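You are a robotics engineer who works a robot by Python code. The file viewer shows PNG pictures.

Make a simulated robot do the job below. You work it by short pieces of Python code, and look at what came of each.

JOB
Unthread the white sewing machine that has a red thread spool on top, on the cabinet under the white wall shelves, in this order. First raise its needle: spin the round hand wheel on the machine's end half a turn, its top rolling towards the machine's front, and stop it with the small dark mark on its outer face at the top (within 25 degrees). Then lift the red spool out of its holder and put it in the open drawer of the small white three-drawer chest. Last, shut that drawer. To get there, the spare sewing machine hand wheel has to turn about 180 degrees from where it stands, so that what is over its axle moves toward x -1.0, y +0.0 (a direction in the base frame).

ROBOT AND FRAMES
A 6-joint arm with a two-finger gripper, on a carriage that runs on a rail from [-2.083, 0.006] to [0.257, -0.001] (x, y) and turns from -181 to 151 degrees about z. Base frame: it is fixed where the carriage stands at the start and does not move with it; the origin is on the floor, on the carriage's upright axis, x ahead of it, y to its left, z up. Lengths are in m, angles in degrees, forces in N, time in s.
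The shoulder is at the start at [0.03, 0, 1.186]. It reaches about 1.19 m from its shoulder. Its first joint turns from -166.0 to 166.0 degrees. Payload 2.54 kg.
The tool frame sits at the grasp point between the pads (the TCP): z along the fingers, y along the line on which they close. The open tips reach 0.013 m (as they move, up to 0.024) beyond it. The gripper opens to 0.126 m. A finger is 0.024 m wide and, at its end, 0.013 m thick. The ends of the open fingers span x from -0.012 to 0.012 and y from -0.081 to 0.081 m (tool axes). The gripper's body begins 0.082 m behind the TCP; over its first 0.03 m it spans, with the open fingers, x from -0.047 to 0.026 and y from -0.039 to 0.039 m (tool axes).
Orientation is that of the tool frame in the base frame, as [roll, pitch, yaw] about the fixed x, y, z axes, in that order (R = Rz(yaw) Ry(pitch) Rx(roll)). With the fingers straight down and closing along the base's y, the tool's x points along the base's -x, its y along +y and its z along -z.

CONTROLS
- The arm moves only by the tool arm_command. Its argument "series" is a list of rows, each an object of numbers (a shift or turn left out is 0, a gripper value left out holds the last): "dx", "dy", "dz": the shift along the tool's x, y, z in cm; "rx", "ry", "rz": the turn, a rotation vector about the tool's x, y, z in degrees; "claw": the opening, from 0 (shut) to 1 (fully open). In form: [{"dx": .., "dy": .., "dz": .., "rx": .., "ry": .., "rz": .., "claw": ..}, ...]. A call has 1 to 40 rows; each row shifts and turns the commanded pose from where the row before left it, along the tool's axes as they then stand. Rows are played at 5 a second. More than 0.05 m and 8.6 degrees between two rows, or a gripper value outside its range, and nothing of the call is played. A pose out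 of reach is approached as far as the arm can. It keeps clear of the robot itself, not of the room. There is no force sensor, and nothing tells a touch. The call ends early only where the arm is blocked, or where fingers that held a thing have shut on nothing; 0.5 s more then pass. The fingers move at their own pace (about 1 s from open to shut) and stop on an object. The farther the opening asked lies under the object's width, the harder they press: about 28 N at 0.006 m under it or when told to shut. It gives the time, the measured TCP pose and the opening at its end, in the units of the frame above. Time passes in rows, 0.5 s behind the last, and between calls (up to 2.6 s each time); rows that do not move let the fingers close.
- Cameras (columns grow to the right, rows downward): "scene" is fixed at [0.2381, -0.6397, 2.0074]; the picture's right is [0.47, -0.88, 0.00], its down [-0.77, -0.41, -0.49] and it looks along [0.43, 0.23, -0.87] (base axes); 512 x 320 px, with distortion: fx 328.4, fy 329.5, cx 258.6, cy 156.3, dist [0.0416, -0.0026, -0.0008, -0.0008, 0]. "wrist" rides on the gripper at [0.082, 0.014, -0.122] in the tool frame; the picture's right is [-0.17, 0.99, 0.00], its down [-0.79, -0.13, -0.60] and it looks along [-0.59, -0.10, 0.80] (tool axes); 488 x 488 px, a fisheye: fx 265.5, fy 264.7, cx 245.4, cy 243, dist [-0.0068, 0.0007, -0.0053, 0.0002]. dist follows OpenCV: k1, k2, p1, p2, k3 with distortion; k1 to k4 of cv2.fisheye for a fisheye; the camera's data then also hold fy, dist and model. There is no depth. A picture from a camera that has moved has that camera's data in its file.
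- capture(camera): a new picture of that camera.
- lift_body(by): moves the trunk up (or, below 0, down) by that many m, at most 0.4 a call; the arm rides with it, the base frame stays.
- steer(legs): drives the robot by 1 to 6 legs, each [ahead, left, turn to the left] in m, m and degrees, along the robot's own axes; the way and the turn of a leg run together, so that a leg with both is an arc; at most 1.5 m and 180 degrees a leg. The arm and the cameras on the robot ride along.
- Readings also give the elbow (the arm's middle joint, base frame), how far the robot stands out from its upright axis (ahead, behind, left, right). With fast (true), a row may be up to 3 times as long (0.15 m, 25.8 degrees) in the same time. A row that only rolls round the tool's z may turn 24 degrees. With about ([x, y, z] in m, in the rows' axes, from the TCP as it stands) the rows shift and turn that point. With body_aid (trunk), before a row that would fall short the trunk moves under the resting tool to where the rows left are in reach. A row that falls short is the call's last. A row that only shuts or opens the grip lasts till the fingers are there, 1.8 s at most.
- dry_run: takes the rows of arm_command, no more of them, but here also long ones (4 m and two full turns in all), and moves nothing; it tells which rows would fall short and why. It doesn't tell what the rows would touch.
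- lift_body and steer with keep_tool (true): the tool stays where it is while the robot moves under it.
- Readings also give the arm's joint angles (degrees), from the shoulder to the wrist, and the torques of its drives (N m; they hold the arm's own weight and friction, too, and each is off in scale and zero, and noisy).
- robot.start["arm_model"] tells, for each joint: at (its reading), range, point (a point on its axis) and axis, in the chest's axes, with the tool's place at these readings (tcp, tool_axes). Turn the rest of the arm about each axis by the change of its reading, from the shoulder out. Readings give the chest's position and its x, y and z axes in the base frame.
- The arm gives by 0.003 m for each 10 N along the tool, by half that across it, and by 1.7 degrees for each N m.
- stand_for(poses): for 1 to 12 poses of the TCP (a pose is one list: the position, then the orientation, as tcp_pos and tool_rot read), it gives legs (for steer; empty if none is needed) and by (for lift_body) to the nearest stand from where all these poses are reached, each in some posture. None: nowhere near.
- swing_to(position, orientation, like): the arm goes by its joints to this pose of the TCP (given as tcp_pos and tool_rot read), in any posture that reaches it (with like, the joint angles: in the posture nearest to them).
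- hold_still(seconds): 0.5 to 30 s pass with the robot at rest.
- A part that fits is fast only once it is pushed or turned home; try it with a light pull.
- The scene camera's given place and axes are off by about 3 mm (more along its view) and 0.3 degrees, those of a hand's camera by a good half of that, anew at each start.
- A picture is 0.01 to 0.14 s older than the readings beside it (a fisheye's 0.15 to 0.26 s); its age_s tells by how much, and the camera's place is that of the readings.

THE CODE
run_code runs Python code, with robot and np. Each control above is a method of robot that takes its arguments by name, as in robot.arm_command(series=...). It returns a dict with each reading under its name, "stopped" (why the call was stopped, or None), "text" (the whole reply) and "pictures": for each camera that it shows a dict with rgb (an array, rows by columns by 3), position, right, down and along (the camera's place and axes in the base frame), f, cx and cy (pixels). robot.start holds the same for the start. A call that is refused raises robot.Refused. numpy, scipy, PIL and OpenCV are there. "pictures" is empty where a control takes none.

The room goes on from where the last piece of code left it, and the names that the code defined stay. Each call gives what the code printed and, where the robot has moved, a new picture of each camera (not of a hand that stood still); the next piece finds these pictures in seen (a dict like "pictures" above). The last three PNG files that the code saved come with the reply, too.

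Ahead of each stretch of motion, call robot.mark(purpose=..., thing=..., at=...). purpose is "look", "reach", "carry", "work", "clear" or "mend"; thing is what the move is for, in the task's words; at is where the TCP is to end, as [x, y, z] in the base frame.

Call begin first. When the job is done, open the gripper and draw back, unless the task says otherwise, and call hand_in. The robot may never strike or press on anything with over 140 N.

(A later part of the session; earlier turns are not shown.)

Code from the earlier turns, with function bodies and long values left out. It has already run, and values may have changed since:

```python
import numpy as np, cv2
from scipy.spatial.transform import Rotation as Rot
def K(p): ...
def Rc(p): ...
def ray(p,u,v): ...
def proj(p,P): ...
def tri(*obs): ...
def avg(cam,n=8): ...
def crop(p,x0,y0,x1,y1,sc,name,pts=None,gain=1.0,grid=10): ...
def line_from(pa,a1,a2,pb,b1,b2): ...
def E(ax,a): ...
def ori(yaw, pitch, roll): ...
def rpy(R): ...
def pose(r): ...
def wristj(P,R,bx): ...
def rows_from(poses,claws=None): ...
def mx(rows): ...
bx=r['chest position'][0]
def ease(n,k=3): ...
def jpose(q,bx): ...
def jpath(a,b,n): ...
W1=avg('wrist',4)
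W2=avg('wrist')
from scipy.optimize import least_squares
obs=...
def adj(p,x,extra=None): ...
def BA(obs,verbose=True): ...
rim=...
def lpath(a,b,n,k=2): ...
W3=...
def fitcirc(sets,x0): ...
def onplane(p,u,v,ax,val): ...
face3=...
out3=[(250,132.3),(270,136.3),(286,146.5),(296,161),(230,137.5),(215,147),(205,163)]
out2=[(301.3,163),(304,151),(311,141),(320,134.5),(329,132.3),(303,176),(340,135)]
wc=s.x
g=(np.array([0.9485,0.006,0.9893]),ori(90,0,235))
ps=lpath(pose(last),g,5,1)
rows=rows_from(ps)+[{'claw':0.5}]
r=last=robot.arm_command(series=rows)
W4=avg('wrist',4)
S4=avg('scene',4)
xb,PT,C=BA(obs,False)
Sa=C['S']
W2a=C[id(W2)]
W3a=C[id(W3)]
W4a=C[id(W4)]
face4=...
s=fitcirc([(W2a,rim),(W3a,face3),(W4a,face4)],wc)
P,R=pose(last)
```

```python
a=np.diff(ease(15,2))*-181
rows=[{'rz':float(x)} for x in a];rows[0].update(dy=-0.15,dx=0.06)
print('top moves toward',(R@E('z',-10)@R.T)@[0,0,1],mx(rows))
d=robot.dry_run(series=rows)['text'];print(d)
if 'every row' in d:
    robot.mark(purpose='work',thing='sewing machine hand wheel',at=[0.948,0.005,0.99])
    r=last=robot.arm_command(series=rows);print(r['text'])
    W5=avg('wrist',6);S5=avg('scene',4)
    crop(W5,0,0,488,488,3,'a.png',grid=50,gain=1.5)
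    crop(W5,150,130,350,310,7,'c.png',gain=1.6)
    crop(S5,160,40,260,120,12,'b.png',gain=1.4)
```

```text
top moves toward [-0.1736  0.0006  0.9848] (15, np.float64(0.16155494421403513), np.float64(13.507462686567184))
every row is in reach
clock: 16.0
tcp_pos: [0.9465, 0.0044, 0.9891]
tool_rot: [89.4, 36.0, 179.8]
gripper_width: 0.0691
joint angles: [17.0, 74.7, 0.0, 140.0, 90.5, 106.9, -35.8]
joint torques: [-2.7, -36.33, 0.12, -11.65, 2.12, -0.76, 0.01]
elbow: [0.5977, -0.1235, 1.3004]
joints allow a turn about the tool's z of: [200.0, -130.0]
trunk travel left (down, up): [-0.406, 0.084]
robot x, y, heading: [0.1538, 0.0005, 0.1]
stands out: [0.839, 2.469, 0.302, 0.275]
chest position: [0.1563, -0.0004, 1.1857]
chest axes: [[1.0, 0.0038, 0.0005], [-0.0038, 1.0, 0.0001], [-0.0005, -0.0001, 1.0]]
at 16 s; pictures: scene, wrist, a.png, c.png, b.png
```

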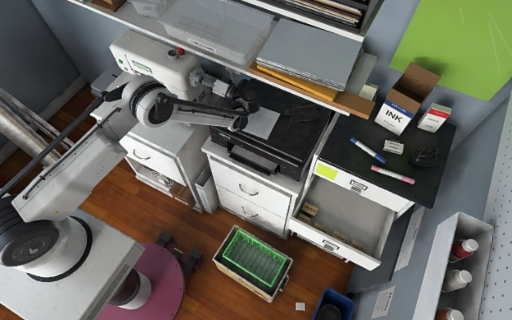

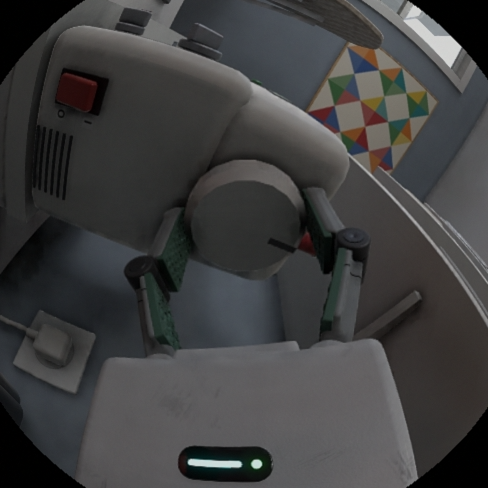

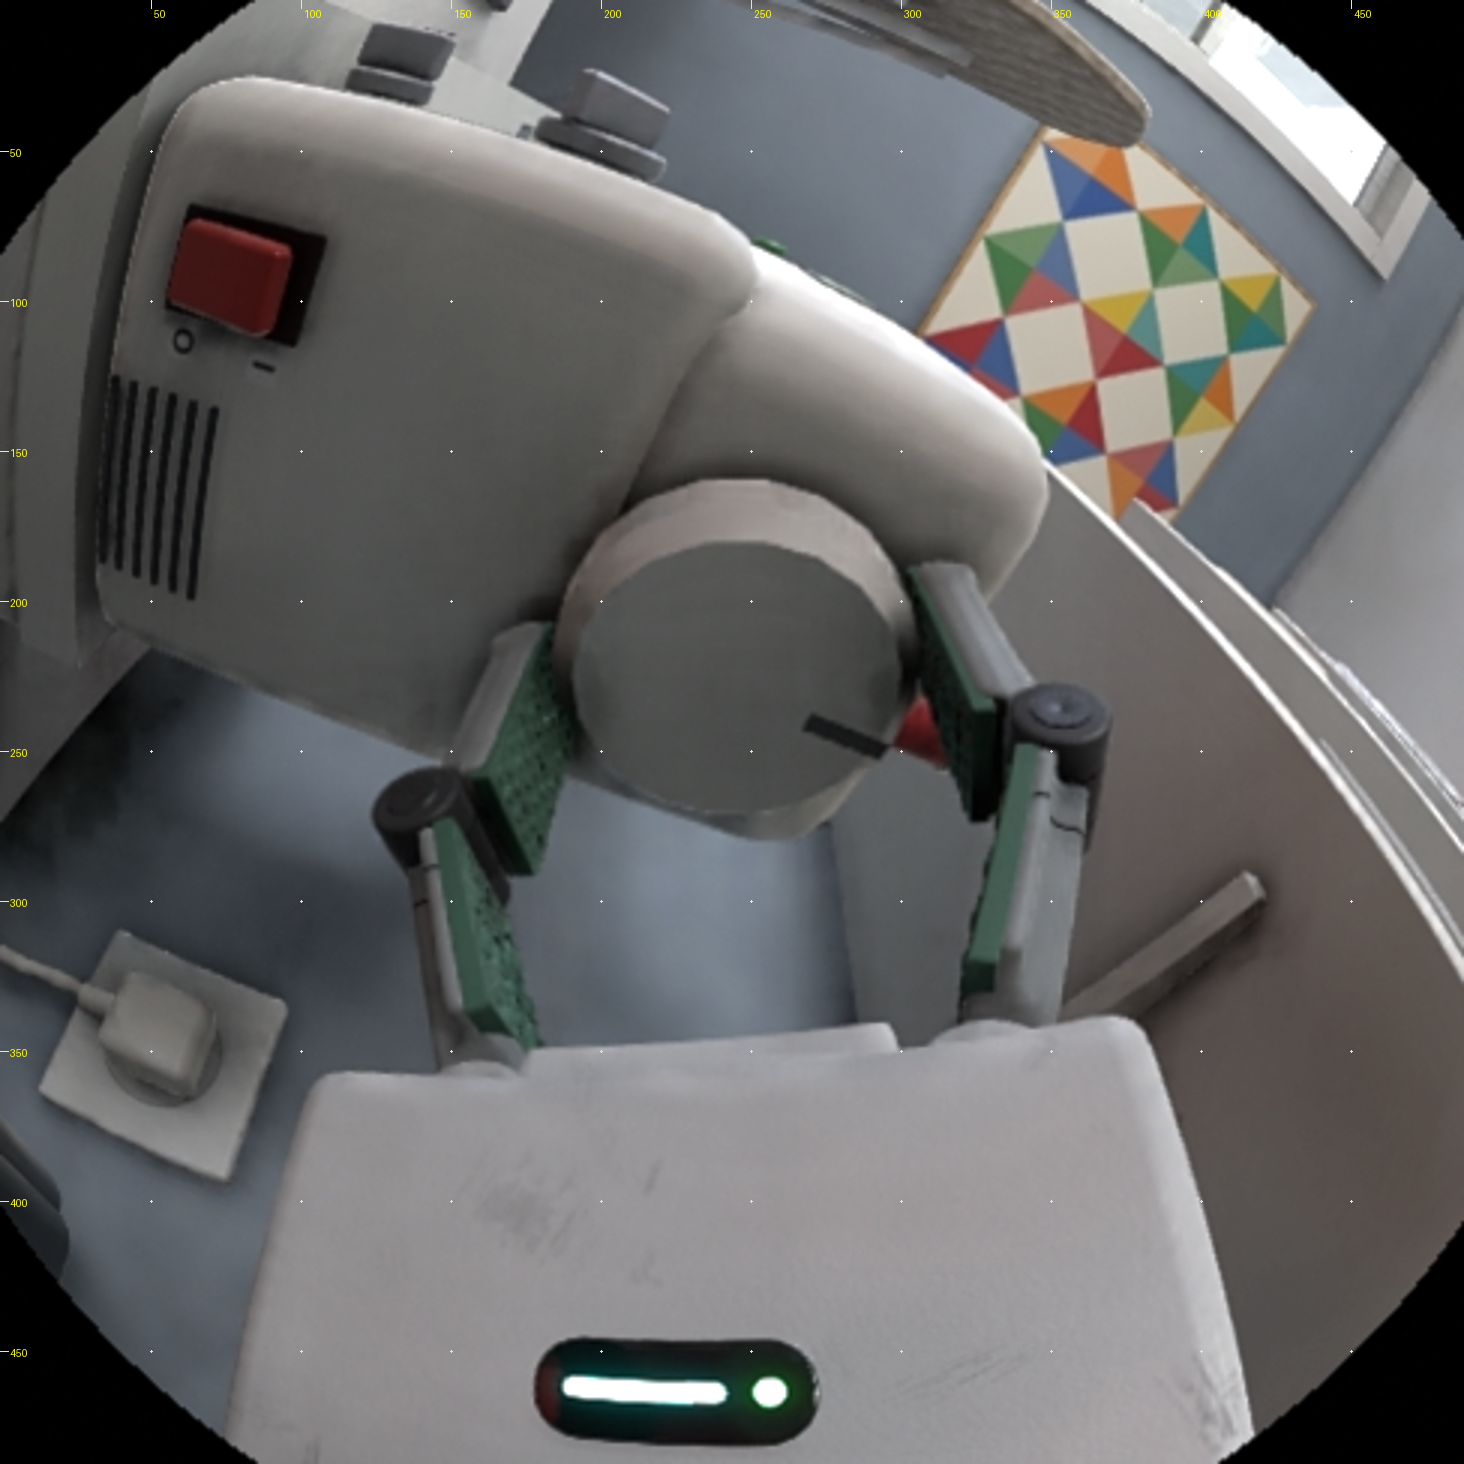

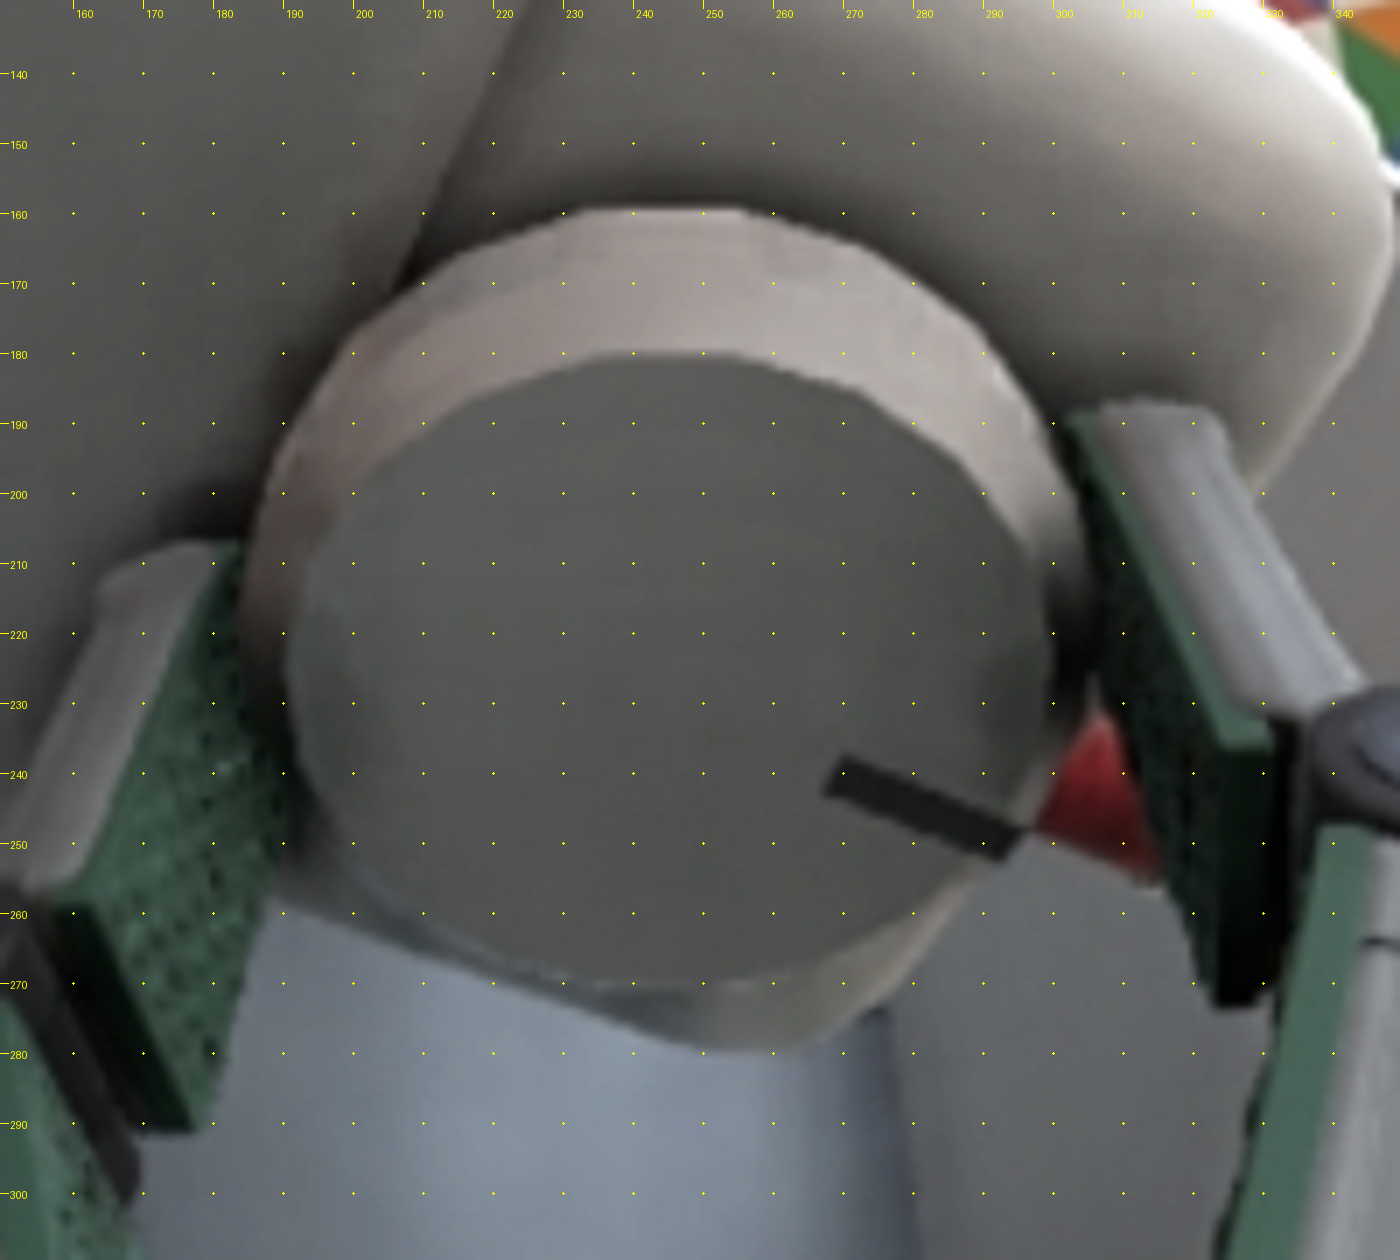

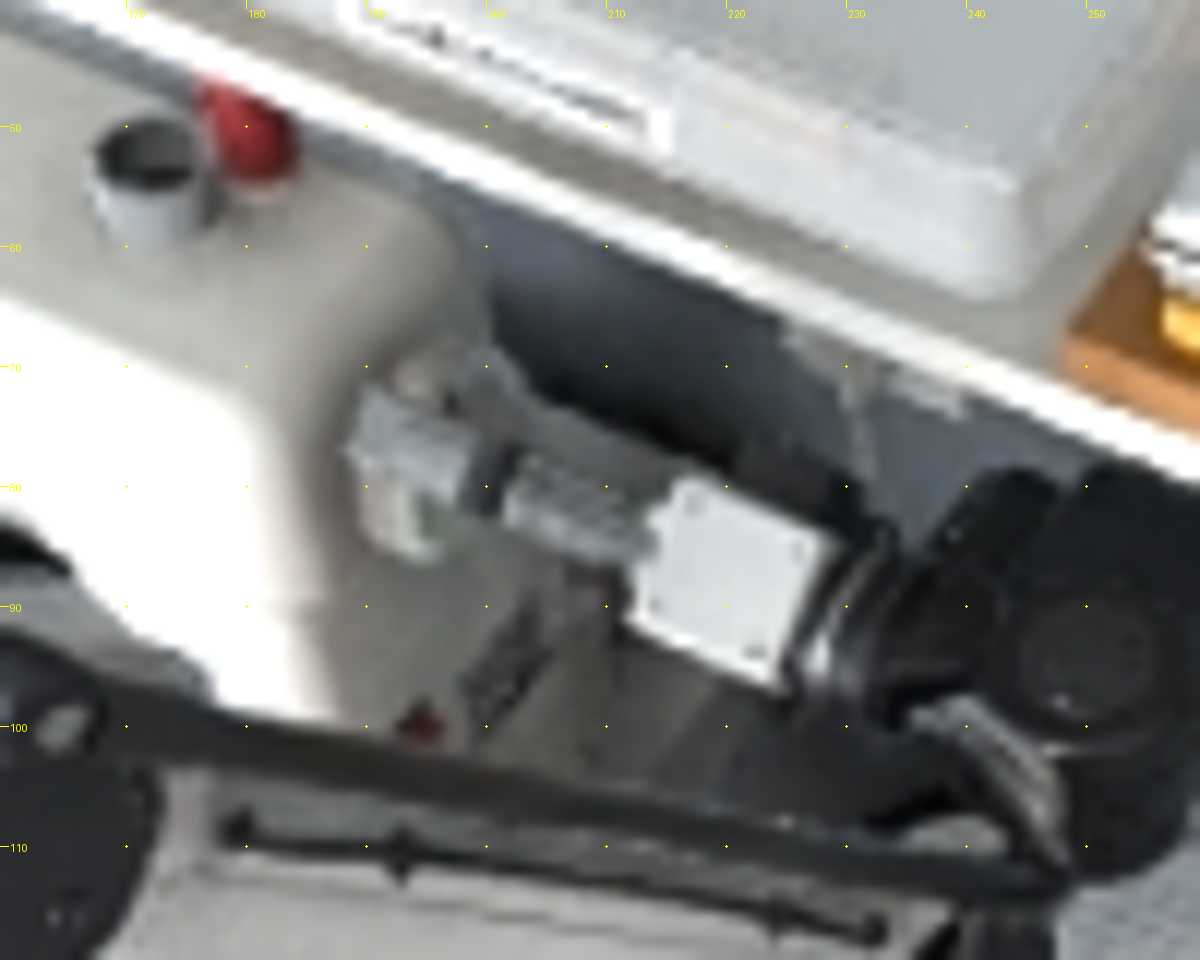

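```python
obs['bracket'].append((W5,418.5,292));obs['switch'].append((W5,75.5,92));obs['green'].append((W5,255.5,82))
obs['ctr']=[(W2,335.3,165.3),(W3,251.2,186),(W4,245,226),(W5,245,226.5)]
# exact projected centres from the fitted faces
face5=[(190.5,222),(194,209),(204,195),(222,183.7),(245,179.7),(270,184.7),(287,196),(297,211),(299.7,226),(280,260.7),(260,268.7),(240,270),(220,265.5),(203,255)]
o=[]
for cam,f in ((W2,rim),(W3,face3),(W4,face4),(W5,face5)):
    Q=np.array([onplane(cam,*q,1,.009) for q in f]);c=least_squares(lambda c:np.hypot(Q[:,0]-c[0],Q[:,2]-c[1])-c[2],[.94,1,.03]).x
    o.append((cam,*proj(cam,[c[0],.009,c[1]])[0]))
obs['ctr']=o
m=onplane(W5,294.3,250.3,1,.009);print('mark from top',np.degrees(np.arctan2(m[0]-c[0],m[2]-c[1])))
xb,PT,C=BA(obs,False)
Sa=C['S'];W1a,W2a,W3a,W4a,W5a=[C[id(w)] for w in (W1,W2,W3,W4,W5)]
print(xb[6:9],np.degrees(xb[9:12]));print({k:PT[k] for k in ('ctr','spooltop','spoolbase','cup','bracket','green','drTL','drTR')})
print('shelf low',line_from(W2a,(284,0),(187,68),W5a,(347,154),(487,327)))
print('bin rim',line_from(Sa,(159,22),(243,53.5),W5a,(440,246),(487,302)))
print('machine top',onplane(W3a,200,113,1,0.06),onplane(W3a,172,190,1,0.06),'front',onplane(W5a,300,110,1,0.06),onplane(W3a,200,223,1,0.06))
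print('ring top',onplane(W3a,179.5,125.5,1,0.125),onplane(W4a,165,143,1,0.125))
def boxpts(lo,hi,st=0.008):
    ax=[np.linspace(a,b,max(2,int((b-a)/st)+1)) for a,b in zip(lo,hi)]
    G=np.stack(np.meshgrid(*ax,indexing='ij'),-1).reshape(-1,3)
    return G[np.any(np.isclose(G,lo)|np.isclose(G,hi),1)]
def hand(w):
    h=w/2
    f=np.vstack([boxpts([-.012,h,-.03],[.012,h+.016,.024],.004),boxpts([-.017,h+.003,-.042],[.017,h+.026,-.018],.005),boxpts([-.014,min(h,.02),-.082],[.014,max(h+.02,.04),-.04])])
    return {'fing':np.vstack([f,f*[1,-1,1]]),'body':boxpts([-.047,-.039,-.15],[.028,.039,-.082]),'cam':boxpts([.028,-.003,-.145],[.098,.031,-.108]),'wrist':boxpts([-.05,-.045,-.275],[.05,.045,-.15],.02)}
def sdbox(X,lo,hi):
    q=np.maximum(np.array(lo)-X,X-np.array(hi));return np.linalg.norm(np.maximum(q,0),axis=1)+np.minimum(q.max(1),0)
def sdcyl(X,c,rad,z0,z1):
    q=np.stack([np.hypot(X[:,0]-c[0],X[:,1]-c[1])-rad,np.maximum(z0-X[:,2],X[:,2]-z1)],1);return np.linalg.norm(np.maximum(q,0),axis=1)+np.minimum(q.max(1),0)
ENV={'head':lambda X:sdbox(X,[.872,.032,.82],[1.02,.41,1.046]),'pillar':lambda X:sdbox(X,[.845,.032,.76],[1.04,.42,.96]),
'wheel':lambda X:sdcyl(X[:,[0,2,1]],(.9465,.989),.036,.008,.034),'ring':lambda X:sdcyl(X,(.960,.126),.021,1.04,1.065),
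'spool':lambda X:sdcyl(X,(.986,.102),.014,1.046,1.099),'shelf':lambda X:sdbox(X,[.908,-.66,1.173],[1.2,.6,1.6]),
'bracket':lambda X:sdbox(X,[.948,.008,1.145],[1.2,.026,1.18]),'printer':lambda X:sdbox(X,[.825,-.52,.7],[1.2,-.085,.895])}
def clear(p,w,skip=(),extra=None):
    out=[];H=hand(w)
    if extra is not None: H['held']=extra
    for k,X in H.items():
        X=X@p[1].T+p[0]
        for e,f in ENV.items():
            if e not in skip: out.append((round(float(f(X).min()),4),k,e))
    return sorted(out)[:3]
def j4(p):
    q=wristj(*p,bx);rr=q[4]-.1;dz=q[5]-last['chest position'][2];L=np.hypot(rr,dz)
    return round(90+np.degrees(np.arccos((.413**2+L*L-.447**2)/(2*.413*L))-np.arctan2(dz,rr)),1)
print(j4(pose(last)))
for yaw,pit,zg,d in ((13,9,1.086,.010),(13,11,1.085,.009),(14,12,1.084,.008),(14,13,1.084,.008)):
    Rg=ori(yaw,pit,180);g=(np.array([.986,.102,zg])-d*Rg[:,2],Rg)
    print(yaw,pit,g[0],wristj(*g,bx),j4(g),clear(g,.06,('spool',)),clear((g[0]+[0,0,.027],Rg),.026,('spool',)))
```

```text
mark from top -0.07638449976986096
[-0.001  -0.0004  0.0022] [-0.1072  0.3244  0.1459]
{'ctr': array([0.9477, 0.0083, 0.99  ]), 'spooltop': array([0.9858, 0.102 , 1.0987]), 'spoolbase': array([0.9901, 0.1092, 1.045 ]), 'cup': array([0.9605, 0.1274, 1.0638]), 'bracket': array([0.9468, 0.0181, 1.1671]), 'green': array([0.8764, 0.3504, 0.9824]), 'drTL': array([ 0.6311, -0.5614,  0.8842]), 'drTR': array([ 0.6297, -0.8899,  0.8801])}
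shelf low [array([ 0.91 , -0.016,  1.174]), array([0.906, 0.55 , 1.172])]
bin rim [array([0.913, 0.094, 1.249]), array([ 0.897, -0.239,  1.276])]
machine top [0.9705 0.06   1.0458] [0.8941 0.06   1.0435] front [0.878  0.06   0.9967] [0.8709 0.06   1.0065]
ring top [0.9359 0.125  1.0661] [0.9351 0.125  1.0668]
139.4
13 9 [0.9764 0.0998 1.0876] [ -4.81  41.99  12.15 137.37   0.57   1.12] 158.0 [(0.008, 'body', 'head'), (0.0086, 'fing', 'ring'), (0.0136, 'cam', 'shelf')] [(0.0136, 'cam', 'shelf'), (0.0176, 'body', 'shelf'), (0.0271, 'fing', 'bracket')]
13 11 [0.9774 0.1    1.0867] [ -4.84  36.13  13.67 143.08   0.57   1.13] 156.9 [(0.0077, 'fing', 'ring'), (0.0087, 'cam', 'shelf'), (0.0102, 'body', 'head')] [(0.0087, 'cam', 'shelf'), (0.0149, 'body', 'shelf'), (0.0268, 'fing', 'bracket')]
14 12 [0.9784 0.1001 1.0857] [ -4.45  37.96  15.29 141.03   0.57   1.13] 156.9 [(0.0048, 'cam', 'shelf'), (0.0065, 'fing', 'ring'), (0.0107, 'body', 'head')] [(0.0048, 'cam', 'shelf'), (0.0141, 'body', 'shelf'), (0.026, 'fing', 'bracket')]
14 13 [0.9784 0.1001 1.0858] [ -4.47  35.65  16.07 143.26   0.57   1.14] 155.8 [(0.0028, 'cam', 'shelf'), (0.0064, 'fing', 'ring'), (0.0125, 'body', 'head')] [(0.0028, 'cam', 'shelf'), (0.0126, 'body', 'shelf'), (0.0257, 'fing', 'bracket')]
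at 16 s; pictures: none, as the robot has not moved
```

```python
from scipy.interpolate import PchipInterpolator
def spath(way,start=None,step=0.025,ang=7.0,k=2):
    way=np.array(way,float);f=lambda w:(w[:3].copy(),ori(*w[3:]))
    def cost(a,b): return np.hypot(np.linalg.norm(a[0]-b[0])/step,np.degrees(Rot.from_matrix(a[1].T@b[1]).magnitude())/ang)
    t=np.r_[0,np.cumsum([cost(f(a),f(b)) for a,b in zip(way[:-1],way[1:])])]
    sp=PchipInterpolator(t,way);tt=np.linspace(0,t[-1],400);D=[f(w) for w in sp(tt)]
    c=np.r_[0,np.cumsum([cost(a,b) for a,b in zip(D[:-1],D[1:])])]
    n=int(np.ceil(c[-1]+k*0.8))
    ps=[f(sp(np.interp(s*c[-1],c,tt))) for s in ease(n,k)]
    if start is not None: ps[0]=start
    return ps
Rg=ori(13,9,180);G=np.array([.986,.102,1.086])-.010*Rg[:,2];PG=G-0.06*Rg[:,2]
print(PG)
way=[[.9465,.0044,.9891,90,0,54],[.9445,-.035,.992,89,0,55],[.895,-.04,1.03,68,1,95],[.872,.005,1.085,42,6,140],[.885,.06,1.102,22,9,172],[*PG,13,9,180]]
ps=spath(way,pose(last),ang=7.5);rows=rows_from(ps);print(mx(rows))
for i,p in enumerate(ps): print(p[0].round(3),wristj(*p,bx),j4(p),clear(p,.09 if i<12 else .06)[:2])
print(robot.dry_run(series=rows)['text'])
```

```text
[0.9186 0.0864 1.097 ]
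(26, np.float64(1.982779374256597), np.float64(7.042700140346734))
[0.946 0.004 0.989] [ 16.93  90.51 107.08 -35.85   0.8    0.99] 139.4 [(0.0031, 'fing', 'head'), (0.0031, 'fing', 'pillar')]
[ 0.946 -0.006  0.989] [ 17.63  90.   107.55 -35.95   0.8    0.99] 139.4 [(0.0086, 'fing', 'wheel'), (0.0135, 'fing', 'head')]
[ 0.946 -0.025  0.991] [ 19.03  90.   108.57 -35.57   0.8    0.99] 139.4 [(0.012, 'fing', 'wheel'), (0.0299, 'wrist', 'printer')]
[ 0.939 -0.037  0.996] [ 20.2   89.95 107.19 -31.77   0.79   1.  ] 140.4 [(0.0218, 'fing', 'wheel'), (0.0323, 'fing', 'printer')]
[ 0.931 -0.038  1.002] [ 20.77  89.84 104.6  -25.81   0.77   1.  ] 143.2 [(0.0234, 'fing', 'wheel'), (0.0358, 'fing', 'printer')]
[ 0.923 -0.039  1.007] [ 21.27  89.71 102.   -19.73   0.75   1.01] 145.4 [(0.0241, 'fing', 'wheel'), (0.0401, 'fing', 'printer')]
[ 0.915 -0.039  1.013] [ 21.71  89.56  99.34 -13.61   0.73   1.01] 148.0 [(0.0241, 'fing', 'wheel'), (0.0436, 'fing', 'head')]
[ 0.907 -0.04   1.018] [22.1  89.4  96.59 -7.45  0.71  1.02] 150.0 [(0.0243, 'fing', 'wheel'), (0.046, 'fing', 'head')]
[ 0.9   -0.04   1.024] [22.41 89.22 93.73 -1.25  0.69  1.03] 151.9 [(0.0257, 'fing', 'wheel'), (0.0462, 'fing', 'head')]
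[ 0.895 -0.04   1.03 ] [22.64 89.   90.66  4.96  0.67  1.03] 154.3 [(0.0272, 'fing', 'wheel'), (0.0443, 'fing', 'head')]
[ 0.891 -0.039  1.037] [22.66 88.64 87.31 11.11  0.65  1.04] 156.0 [(0.0279, 'fing', 'wheel'), (0.0402, 'fing', 'head')]
[ 0.886 -0.035  1.045] [22.42 88.1  83.74 17.19  0.64  1.05] 156.5 [(0.0275, 'fing', 'wheel'), (0.0337, 'fing', 'head')]
[ 0.882 -0.03   1.053] [21.93 87.42 79.96 23.22  0.62  1.06] 158.0 [(0.028, 'fing', 'head'), (0.029, 'fing', 'wheel')]
[ 0.879 -0.024  1.061] [21.22 86.63 75.98 29.26  0.6   1.07] 159.5 [(0.0203, 'fing', 'head'), (0.0338, 'fing', 'wheel')]
[ 0.876 -0.017  1.068] [20.28 85.76 71.8  35.39  0.58  1.08] 160.9 [(0.0135, 'fing', 'head'), (0.0409, 'fing', 'wheel')]
[ 0.874 -0.009  1.075] [19.14 84.83 67.39 41.67  0.56  1.09] 162.2 [(0.0078, 'fing', 'head'), (0.0485, 'fing', 'wheel')]
[ 0.872 -0.001  1.081] [17.8  83.83 62.75 48.15  0.55  1.1 ] 162.3 [(0.0027, 'fing', 'head'), (0.0464, 'fing', 'shelf')]
[0.872 0.006 1.086] [16.27 82.79 57.87 54.87  0.53  1.11] 163.4 [(0.0022, 'fing', 'head'), (0.0437, 'fing', 'bracket')]
[0.873 0.014 1.09 ] [14.55 81.55 52.93 61.88  0.52  1.12] 163.3 [(0.007, 'fing', 'head'), (0.0409, 'fing', 'bracket')]
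[0.874 0.023 1.094] [12.63 80.03 47.92 69.18  0.51  1.12] 164.4 [(0.013, 'fing', 'head'), (0.0387, 'fing', 'bracket')]
[0.876 0.032 1.097] [10.48 78.16 42.73 76.82  0.5   1.13] 164.3 [(0.0195, 'fing', 'head'), (0.037, 'fing', 'bracket')]
[0.878 0.042 1.1  ] [ 8.08 75.8  37.25 84.87  0.49  1.13] 165.4 [(0.0258, 'fing', 'head'), (0.0359, 'fing', 'bracket')]
[0.882 0.052 1.102] [ 5.39 72.68 31.33 93.52  0.49  1.14] 164.0 [(0.0312, 'fing', 'head'), (0.0357, 'fing', 'bracket')]
[0.887 0.063 1.102] [  2.36  68.13  24.83 103.23   0.48   1.14] 165.1 [(0.035, 'fing', 'head'), (0.0366, 'fing', 'bracket')]
[0.899 0.074 1.1  ] [ -0.61  60.95  18.8  114.48   0.49   1.14] 164.0 [(0.0355, 'fing', 'ring'), (0.0362, 'fing', 'head')]
[0.912 0.082 1.098] [ -2.78  51.81  14.65 126.27   0.5    1.14] 163.0 [(0.0224, 'fing', 'ring'), (0.0358, 'fing', 'head')]
[0.919 0.086 1.097] [ -3.85  45.11  12.81 134.16   0.51   1.13] 163.2 [(0.0175, 'fing', 'ring'), (0.0353, 'fing', 'head')]
every row is in reach
at 16 s; pictures: scene, wrist
```

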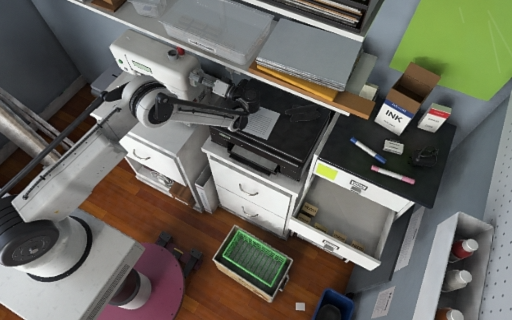

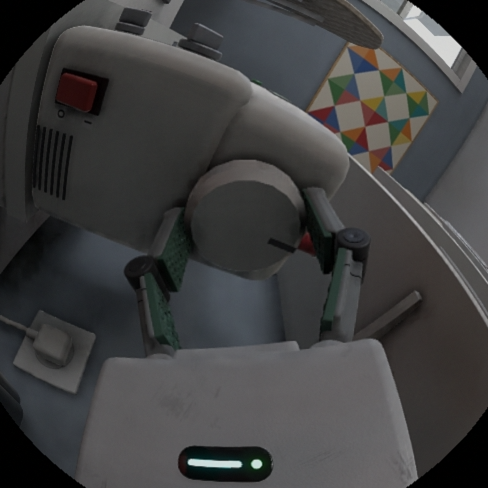

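```python
way=[[.9465,.0044,.9891,90,0,54],[.9445,-.035,.992,89,0,55],[.897,-.045,1.042,68,1,95],[.873,-.012,1.10,43,6,142],[.888,.058,1.106,22,9,173],[*PG,13,9,180]]
ps=spath(way,pose(last),ang=8.2);cl=[None]*len(ps);cl[7]=0.48
rows=[{'claw':0.72}]+rows_from(ps,cl);print(mx(rows))
cs=[clear(p,.09 if i<11 else .06)[0] for i,p in enumerate(ps)];print(cs,max(j4(p) for p in ps))
d=robot.dry_run(series=rows)['text'];print(d)
if 'every row' in d and min(c[0] for c in cs[3:])>0.015:
    robot.mark(purpose='reach',thing='red thread spool',at=G.tolist())
    r=last=robot.arm_command(series=rows);print(r['text'])
    W6=avg('wrist',6);S6=avg('scene',4)
    crop(W6,140,70,360,300,6,'a.png',gain=1.4,pts=proj(W6,[PT['spooltop'],[.986,.102,1.046],PT['cup']]))
    crop(S6,120,30,230,140,11,'b.png',gain=1.3)
```

```text
(26, np.float64(1.9690384084373098), np.float64(7.648695517985427))
[(0.0031, 'fing', 'head'), (0.0086, 'fing', 'wheel'), (0.0119, 'fing', 'wheel'), (0.0235, 'fing', 'wheel'), (0.0265, 'fing', 'wheel'), (0.028, 'fing', 'wheel'), (0.0284, 'fing', 'wheel'), (0.0283, 'fing', 'wheel'), (0.0297, 'fing', 'wheel'), (0.0315, 'fing', 'wheel'), (0.0325, 'fing', 'wheel'), (0.0354, 'fing', 'wheel'), (0.0336, 'fing', 'head'), (0.0271, 'fing', 'head'), (0.024, 'fing', 'head'), (0.0213, 'fing', 'head'), (0.0175, 'fing', 'head'), (0.0186, 'fing', 'head'), (0.023, 'fing', 'head'), (0.0275, 'fing', 'head'), (0.0311, 'fing', 'bracket'), (0.0312, 'fing', 'bracket'), (0.0319, 'fing', 'bracket'), (0.0347, 'fing', 'bracket'), (0.023, 'fing', 'ring'), (0.0175, 'fing', 'ring')] 164.0
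every row is in reach
clock: 22.2
tcp_pos: [0.9225, 0.0872, 1.0984]
tool_rot: [178.9, -80.9, 13.6]
gripper_width: 0.0592
joint angles: [-4.0, 39.9, 0.0, 162.6, 42.0, 12.3, 137.2]
joint torques: [-1.32, -27.11, 0.11, -7.53, 0.31, -1.15, -0.18]
elbow: [0.4727, 0.0189, 1.5294]
joints allow a turn about the tool's z of: [40.0, -310.0]
trunk travel left (down, up): [-0.406, 0.084]
robot x, y, heading: [0.1538, 0.0005, 0.1]
stands out: [0.801, 2.469, 0.302, 0.238]
chest position: [0.1564, -0.0006, 1.1864]
chest axes: [[1.0, 0.0038, -0.0001], [-0.0038, 1.0, 0.0], [0.0001, 0.0, 1.0]]
at 22 s; pictures: scene, wrist, a.png, b.png
```

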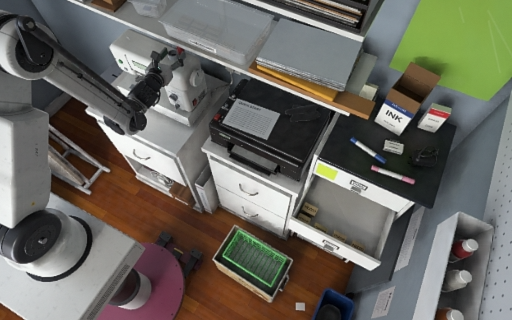

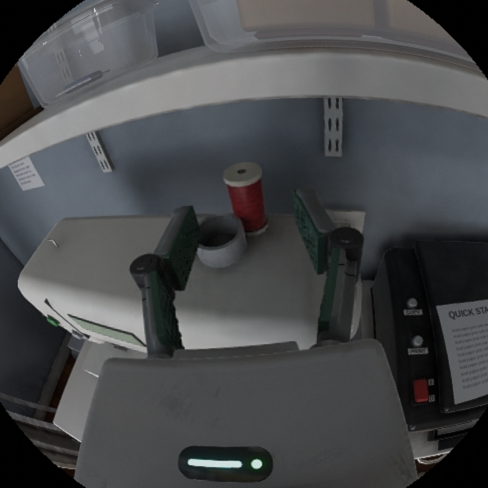

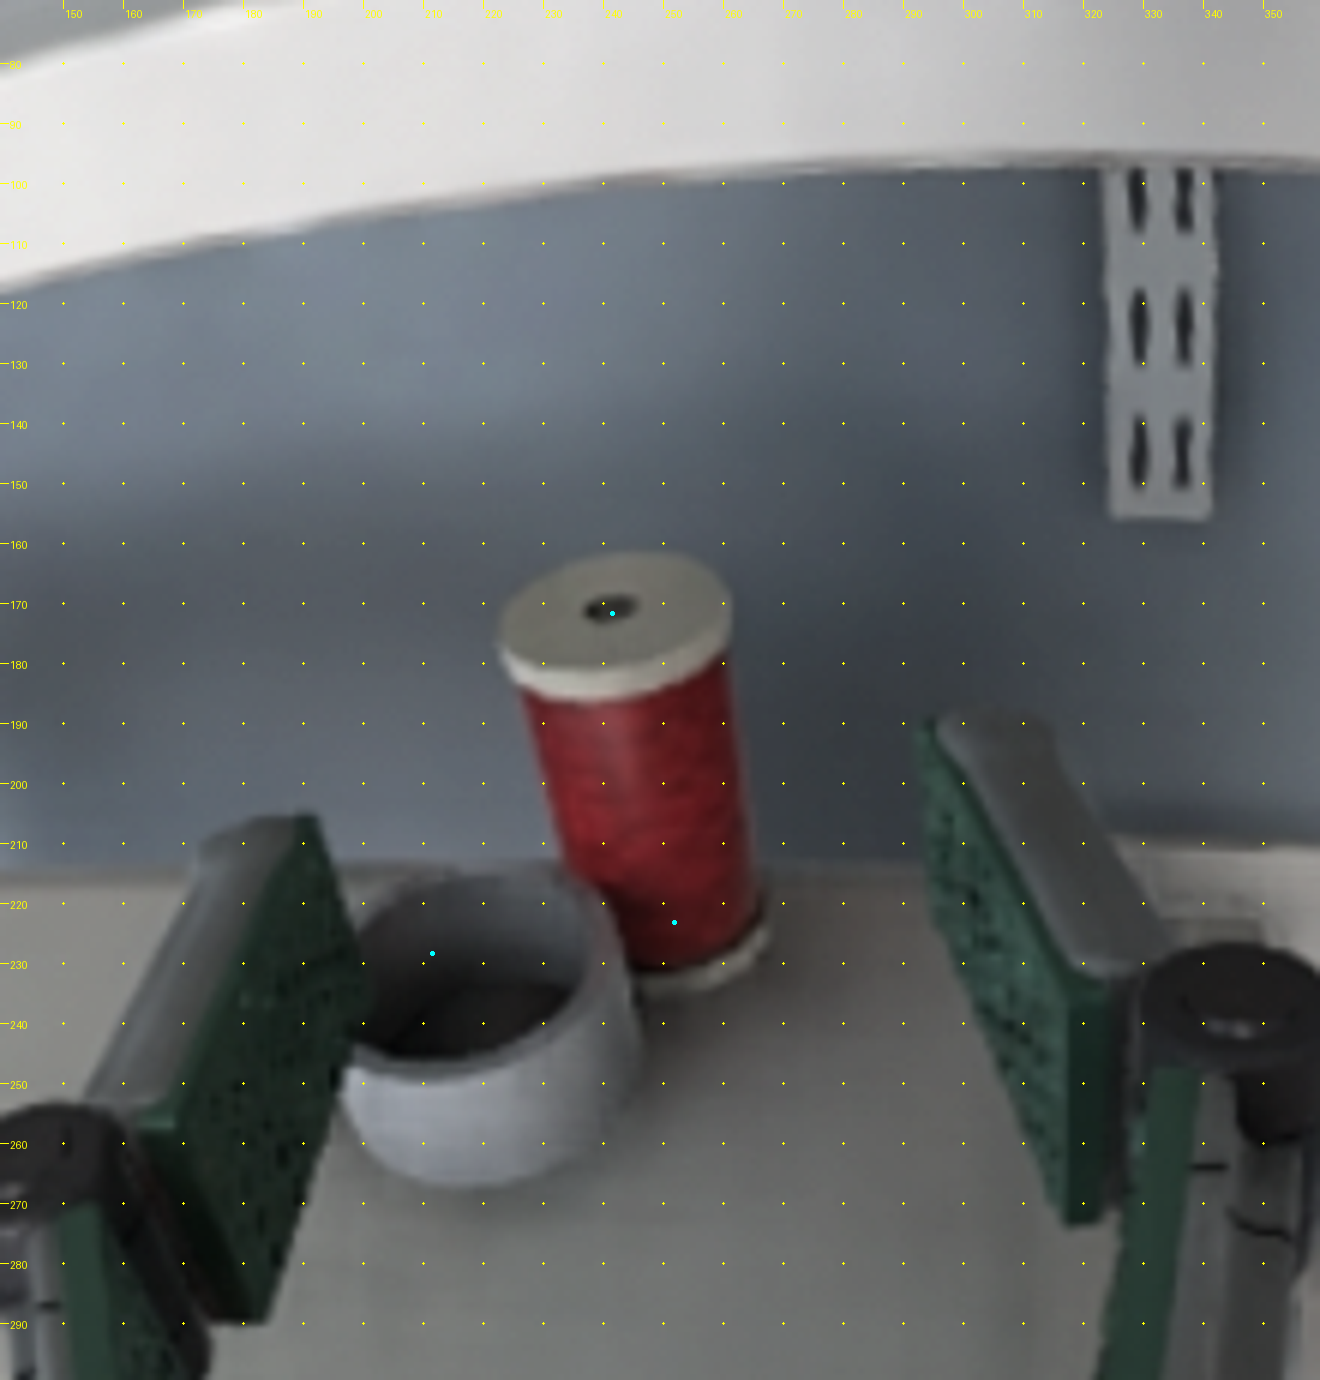

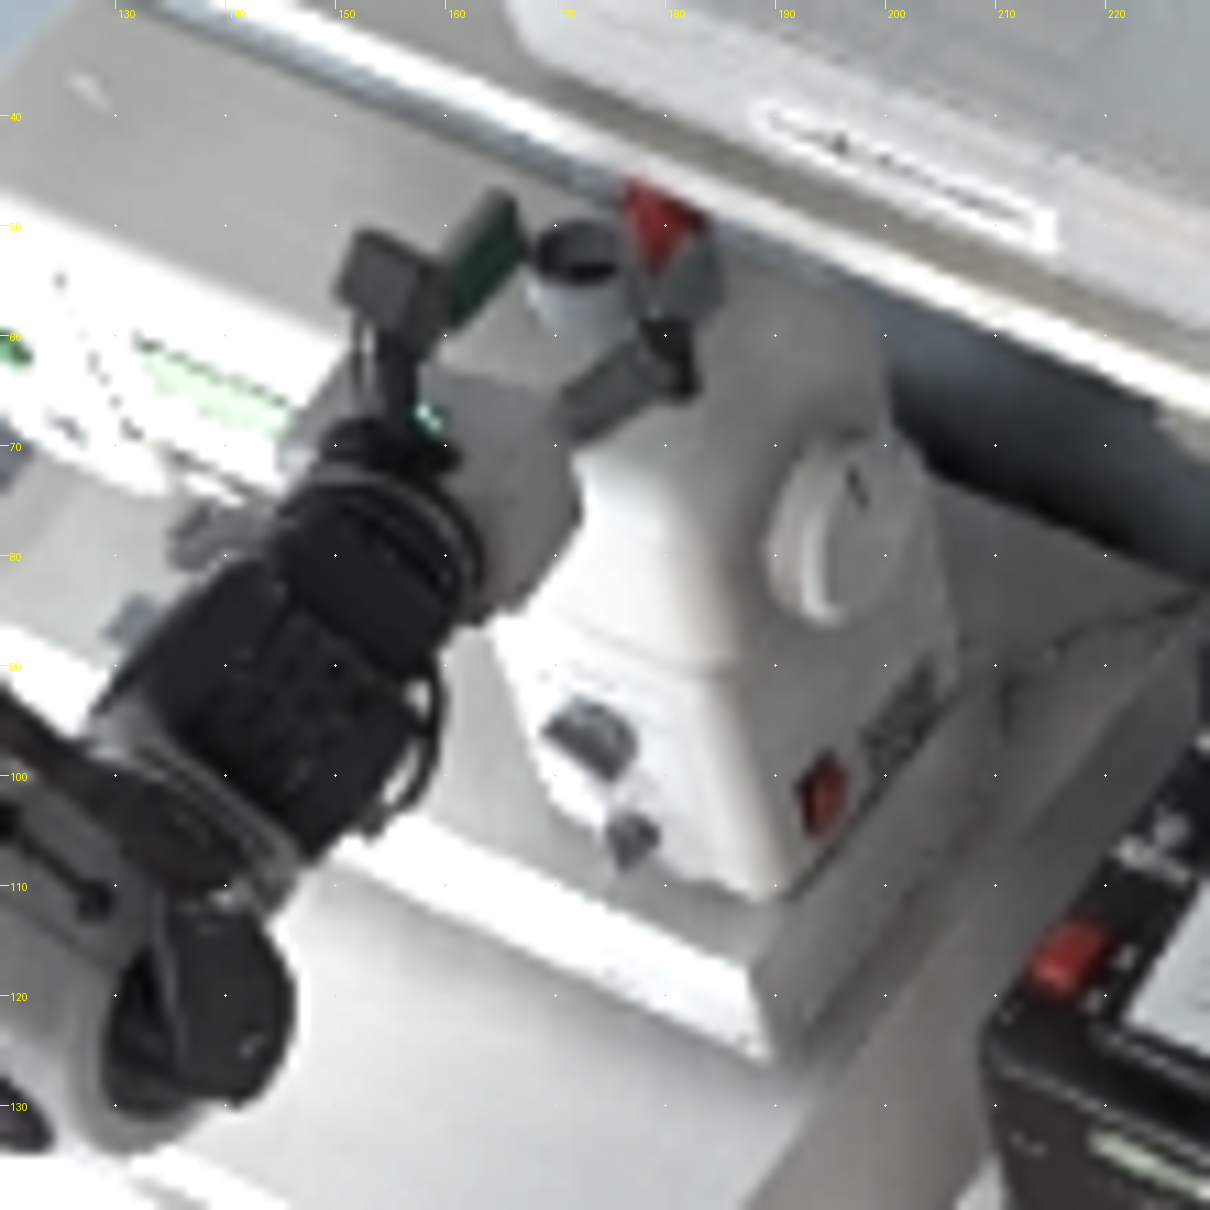

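```python
obs['spooltop'].append((W6,241.3,170.7));obs['cup'].append((W6,218.5,229.5));obs['green'].append((W6,53,321))
xb,PT,C=BA(obs,False);W6a=C[id(W6)];Sa=C['S']
print(PT['spooltop'],PT['cup'])
sh=line_from(W6a,(140,118),(350,97.5),C[id(W5)],(347,154),(487,327));print('shelf',sh)
print('top',onplane(W6a,250,235,0,PT['spooltop'][0]-0.0135))
G=np.array([*PT['spooltop'][:2],1.086])-.010*Rg[:,2];print(G,clear((G,Rg),.06,('spool',)))
if abs(G[0]-.9764)<.003 and sh[0][0]>.903:
    ps=lpath(pose(last),(G,Rg),6,2);rows=rows_from(ps)+[{'claw':0.12}]
    robot.mark(purpose='reach',thing='red thread spool',at=G.tolist())
    r=last=robot.arm_command(series=rows);print(r['text'])
    W7=avg('wrist',4);S7=avg('scene',4)
    crop(W7,140,130,360,360,6,'a.png',gain=1.4)
    crop(S7,120,20,230,130,11,'b.png',gain=1.3)
```

```text
[0.986  0.1021 1.0988] [0.9577 0.121  1.0647]
shelf [array([0.909, 0.115, 1.174]), array([0.91 , 0.037, 1.173])]
top [0.9725 0.1017 1.0444]
[0.9763 0.0999 1.0876] [(0.008, 'body', 'head'), (0.0086, 'fing', 'ring'), (0.0137, 'cam', 'shelf')]
clock: 24.5
tcp_pos: [0.9764, 0.0995, 1.0862]
tool_rot: [179.1, -81.2, 13.9]
gripper_width: 0.0245
joint angles: [-4.7, 44.3, 0.0, 158.2, 42.4, 12.0, 136.8]
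joint torques: [-0.91, -30.06, 0.19, -8.26, 0.38, -1.08, -0.18]
elbow: [0.4969, 0.027, 1.5064]
joints allow a turn about the tool's z of: [40.0, -310.0]
trunk travel left (down, up): [-0.406, 0.084]
robot x, y, heading: [0.1538, 0.0005, 0.1]
stands out: [0.852, 2.469, 0.302, 0.238]
chest position: [0.1564, -0.0006, 1.1864]
chest axes: [[1.0, 0.0038, 0.0], [-0.0038, 1.0, 0.0], [0.0, 0.0, 1.0]]
at 25 s; pictures: scene, wrist, a.png, b.png
```

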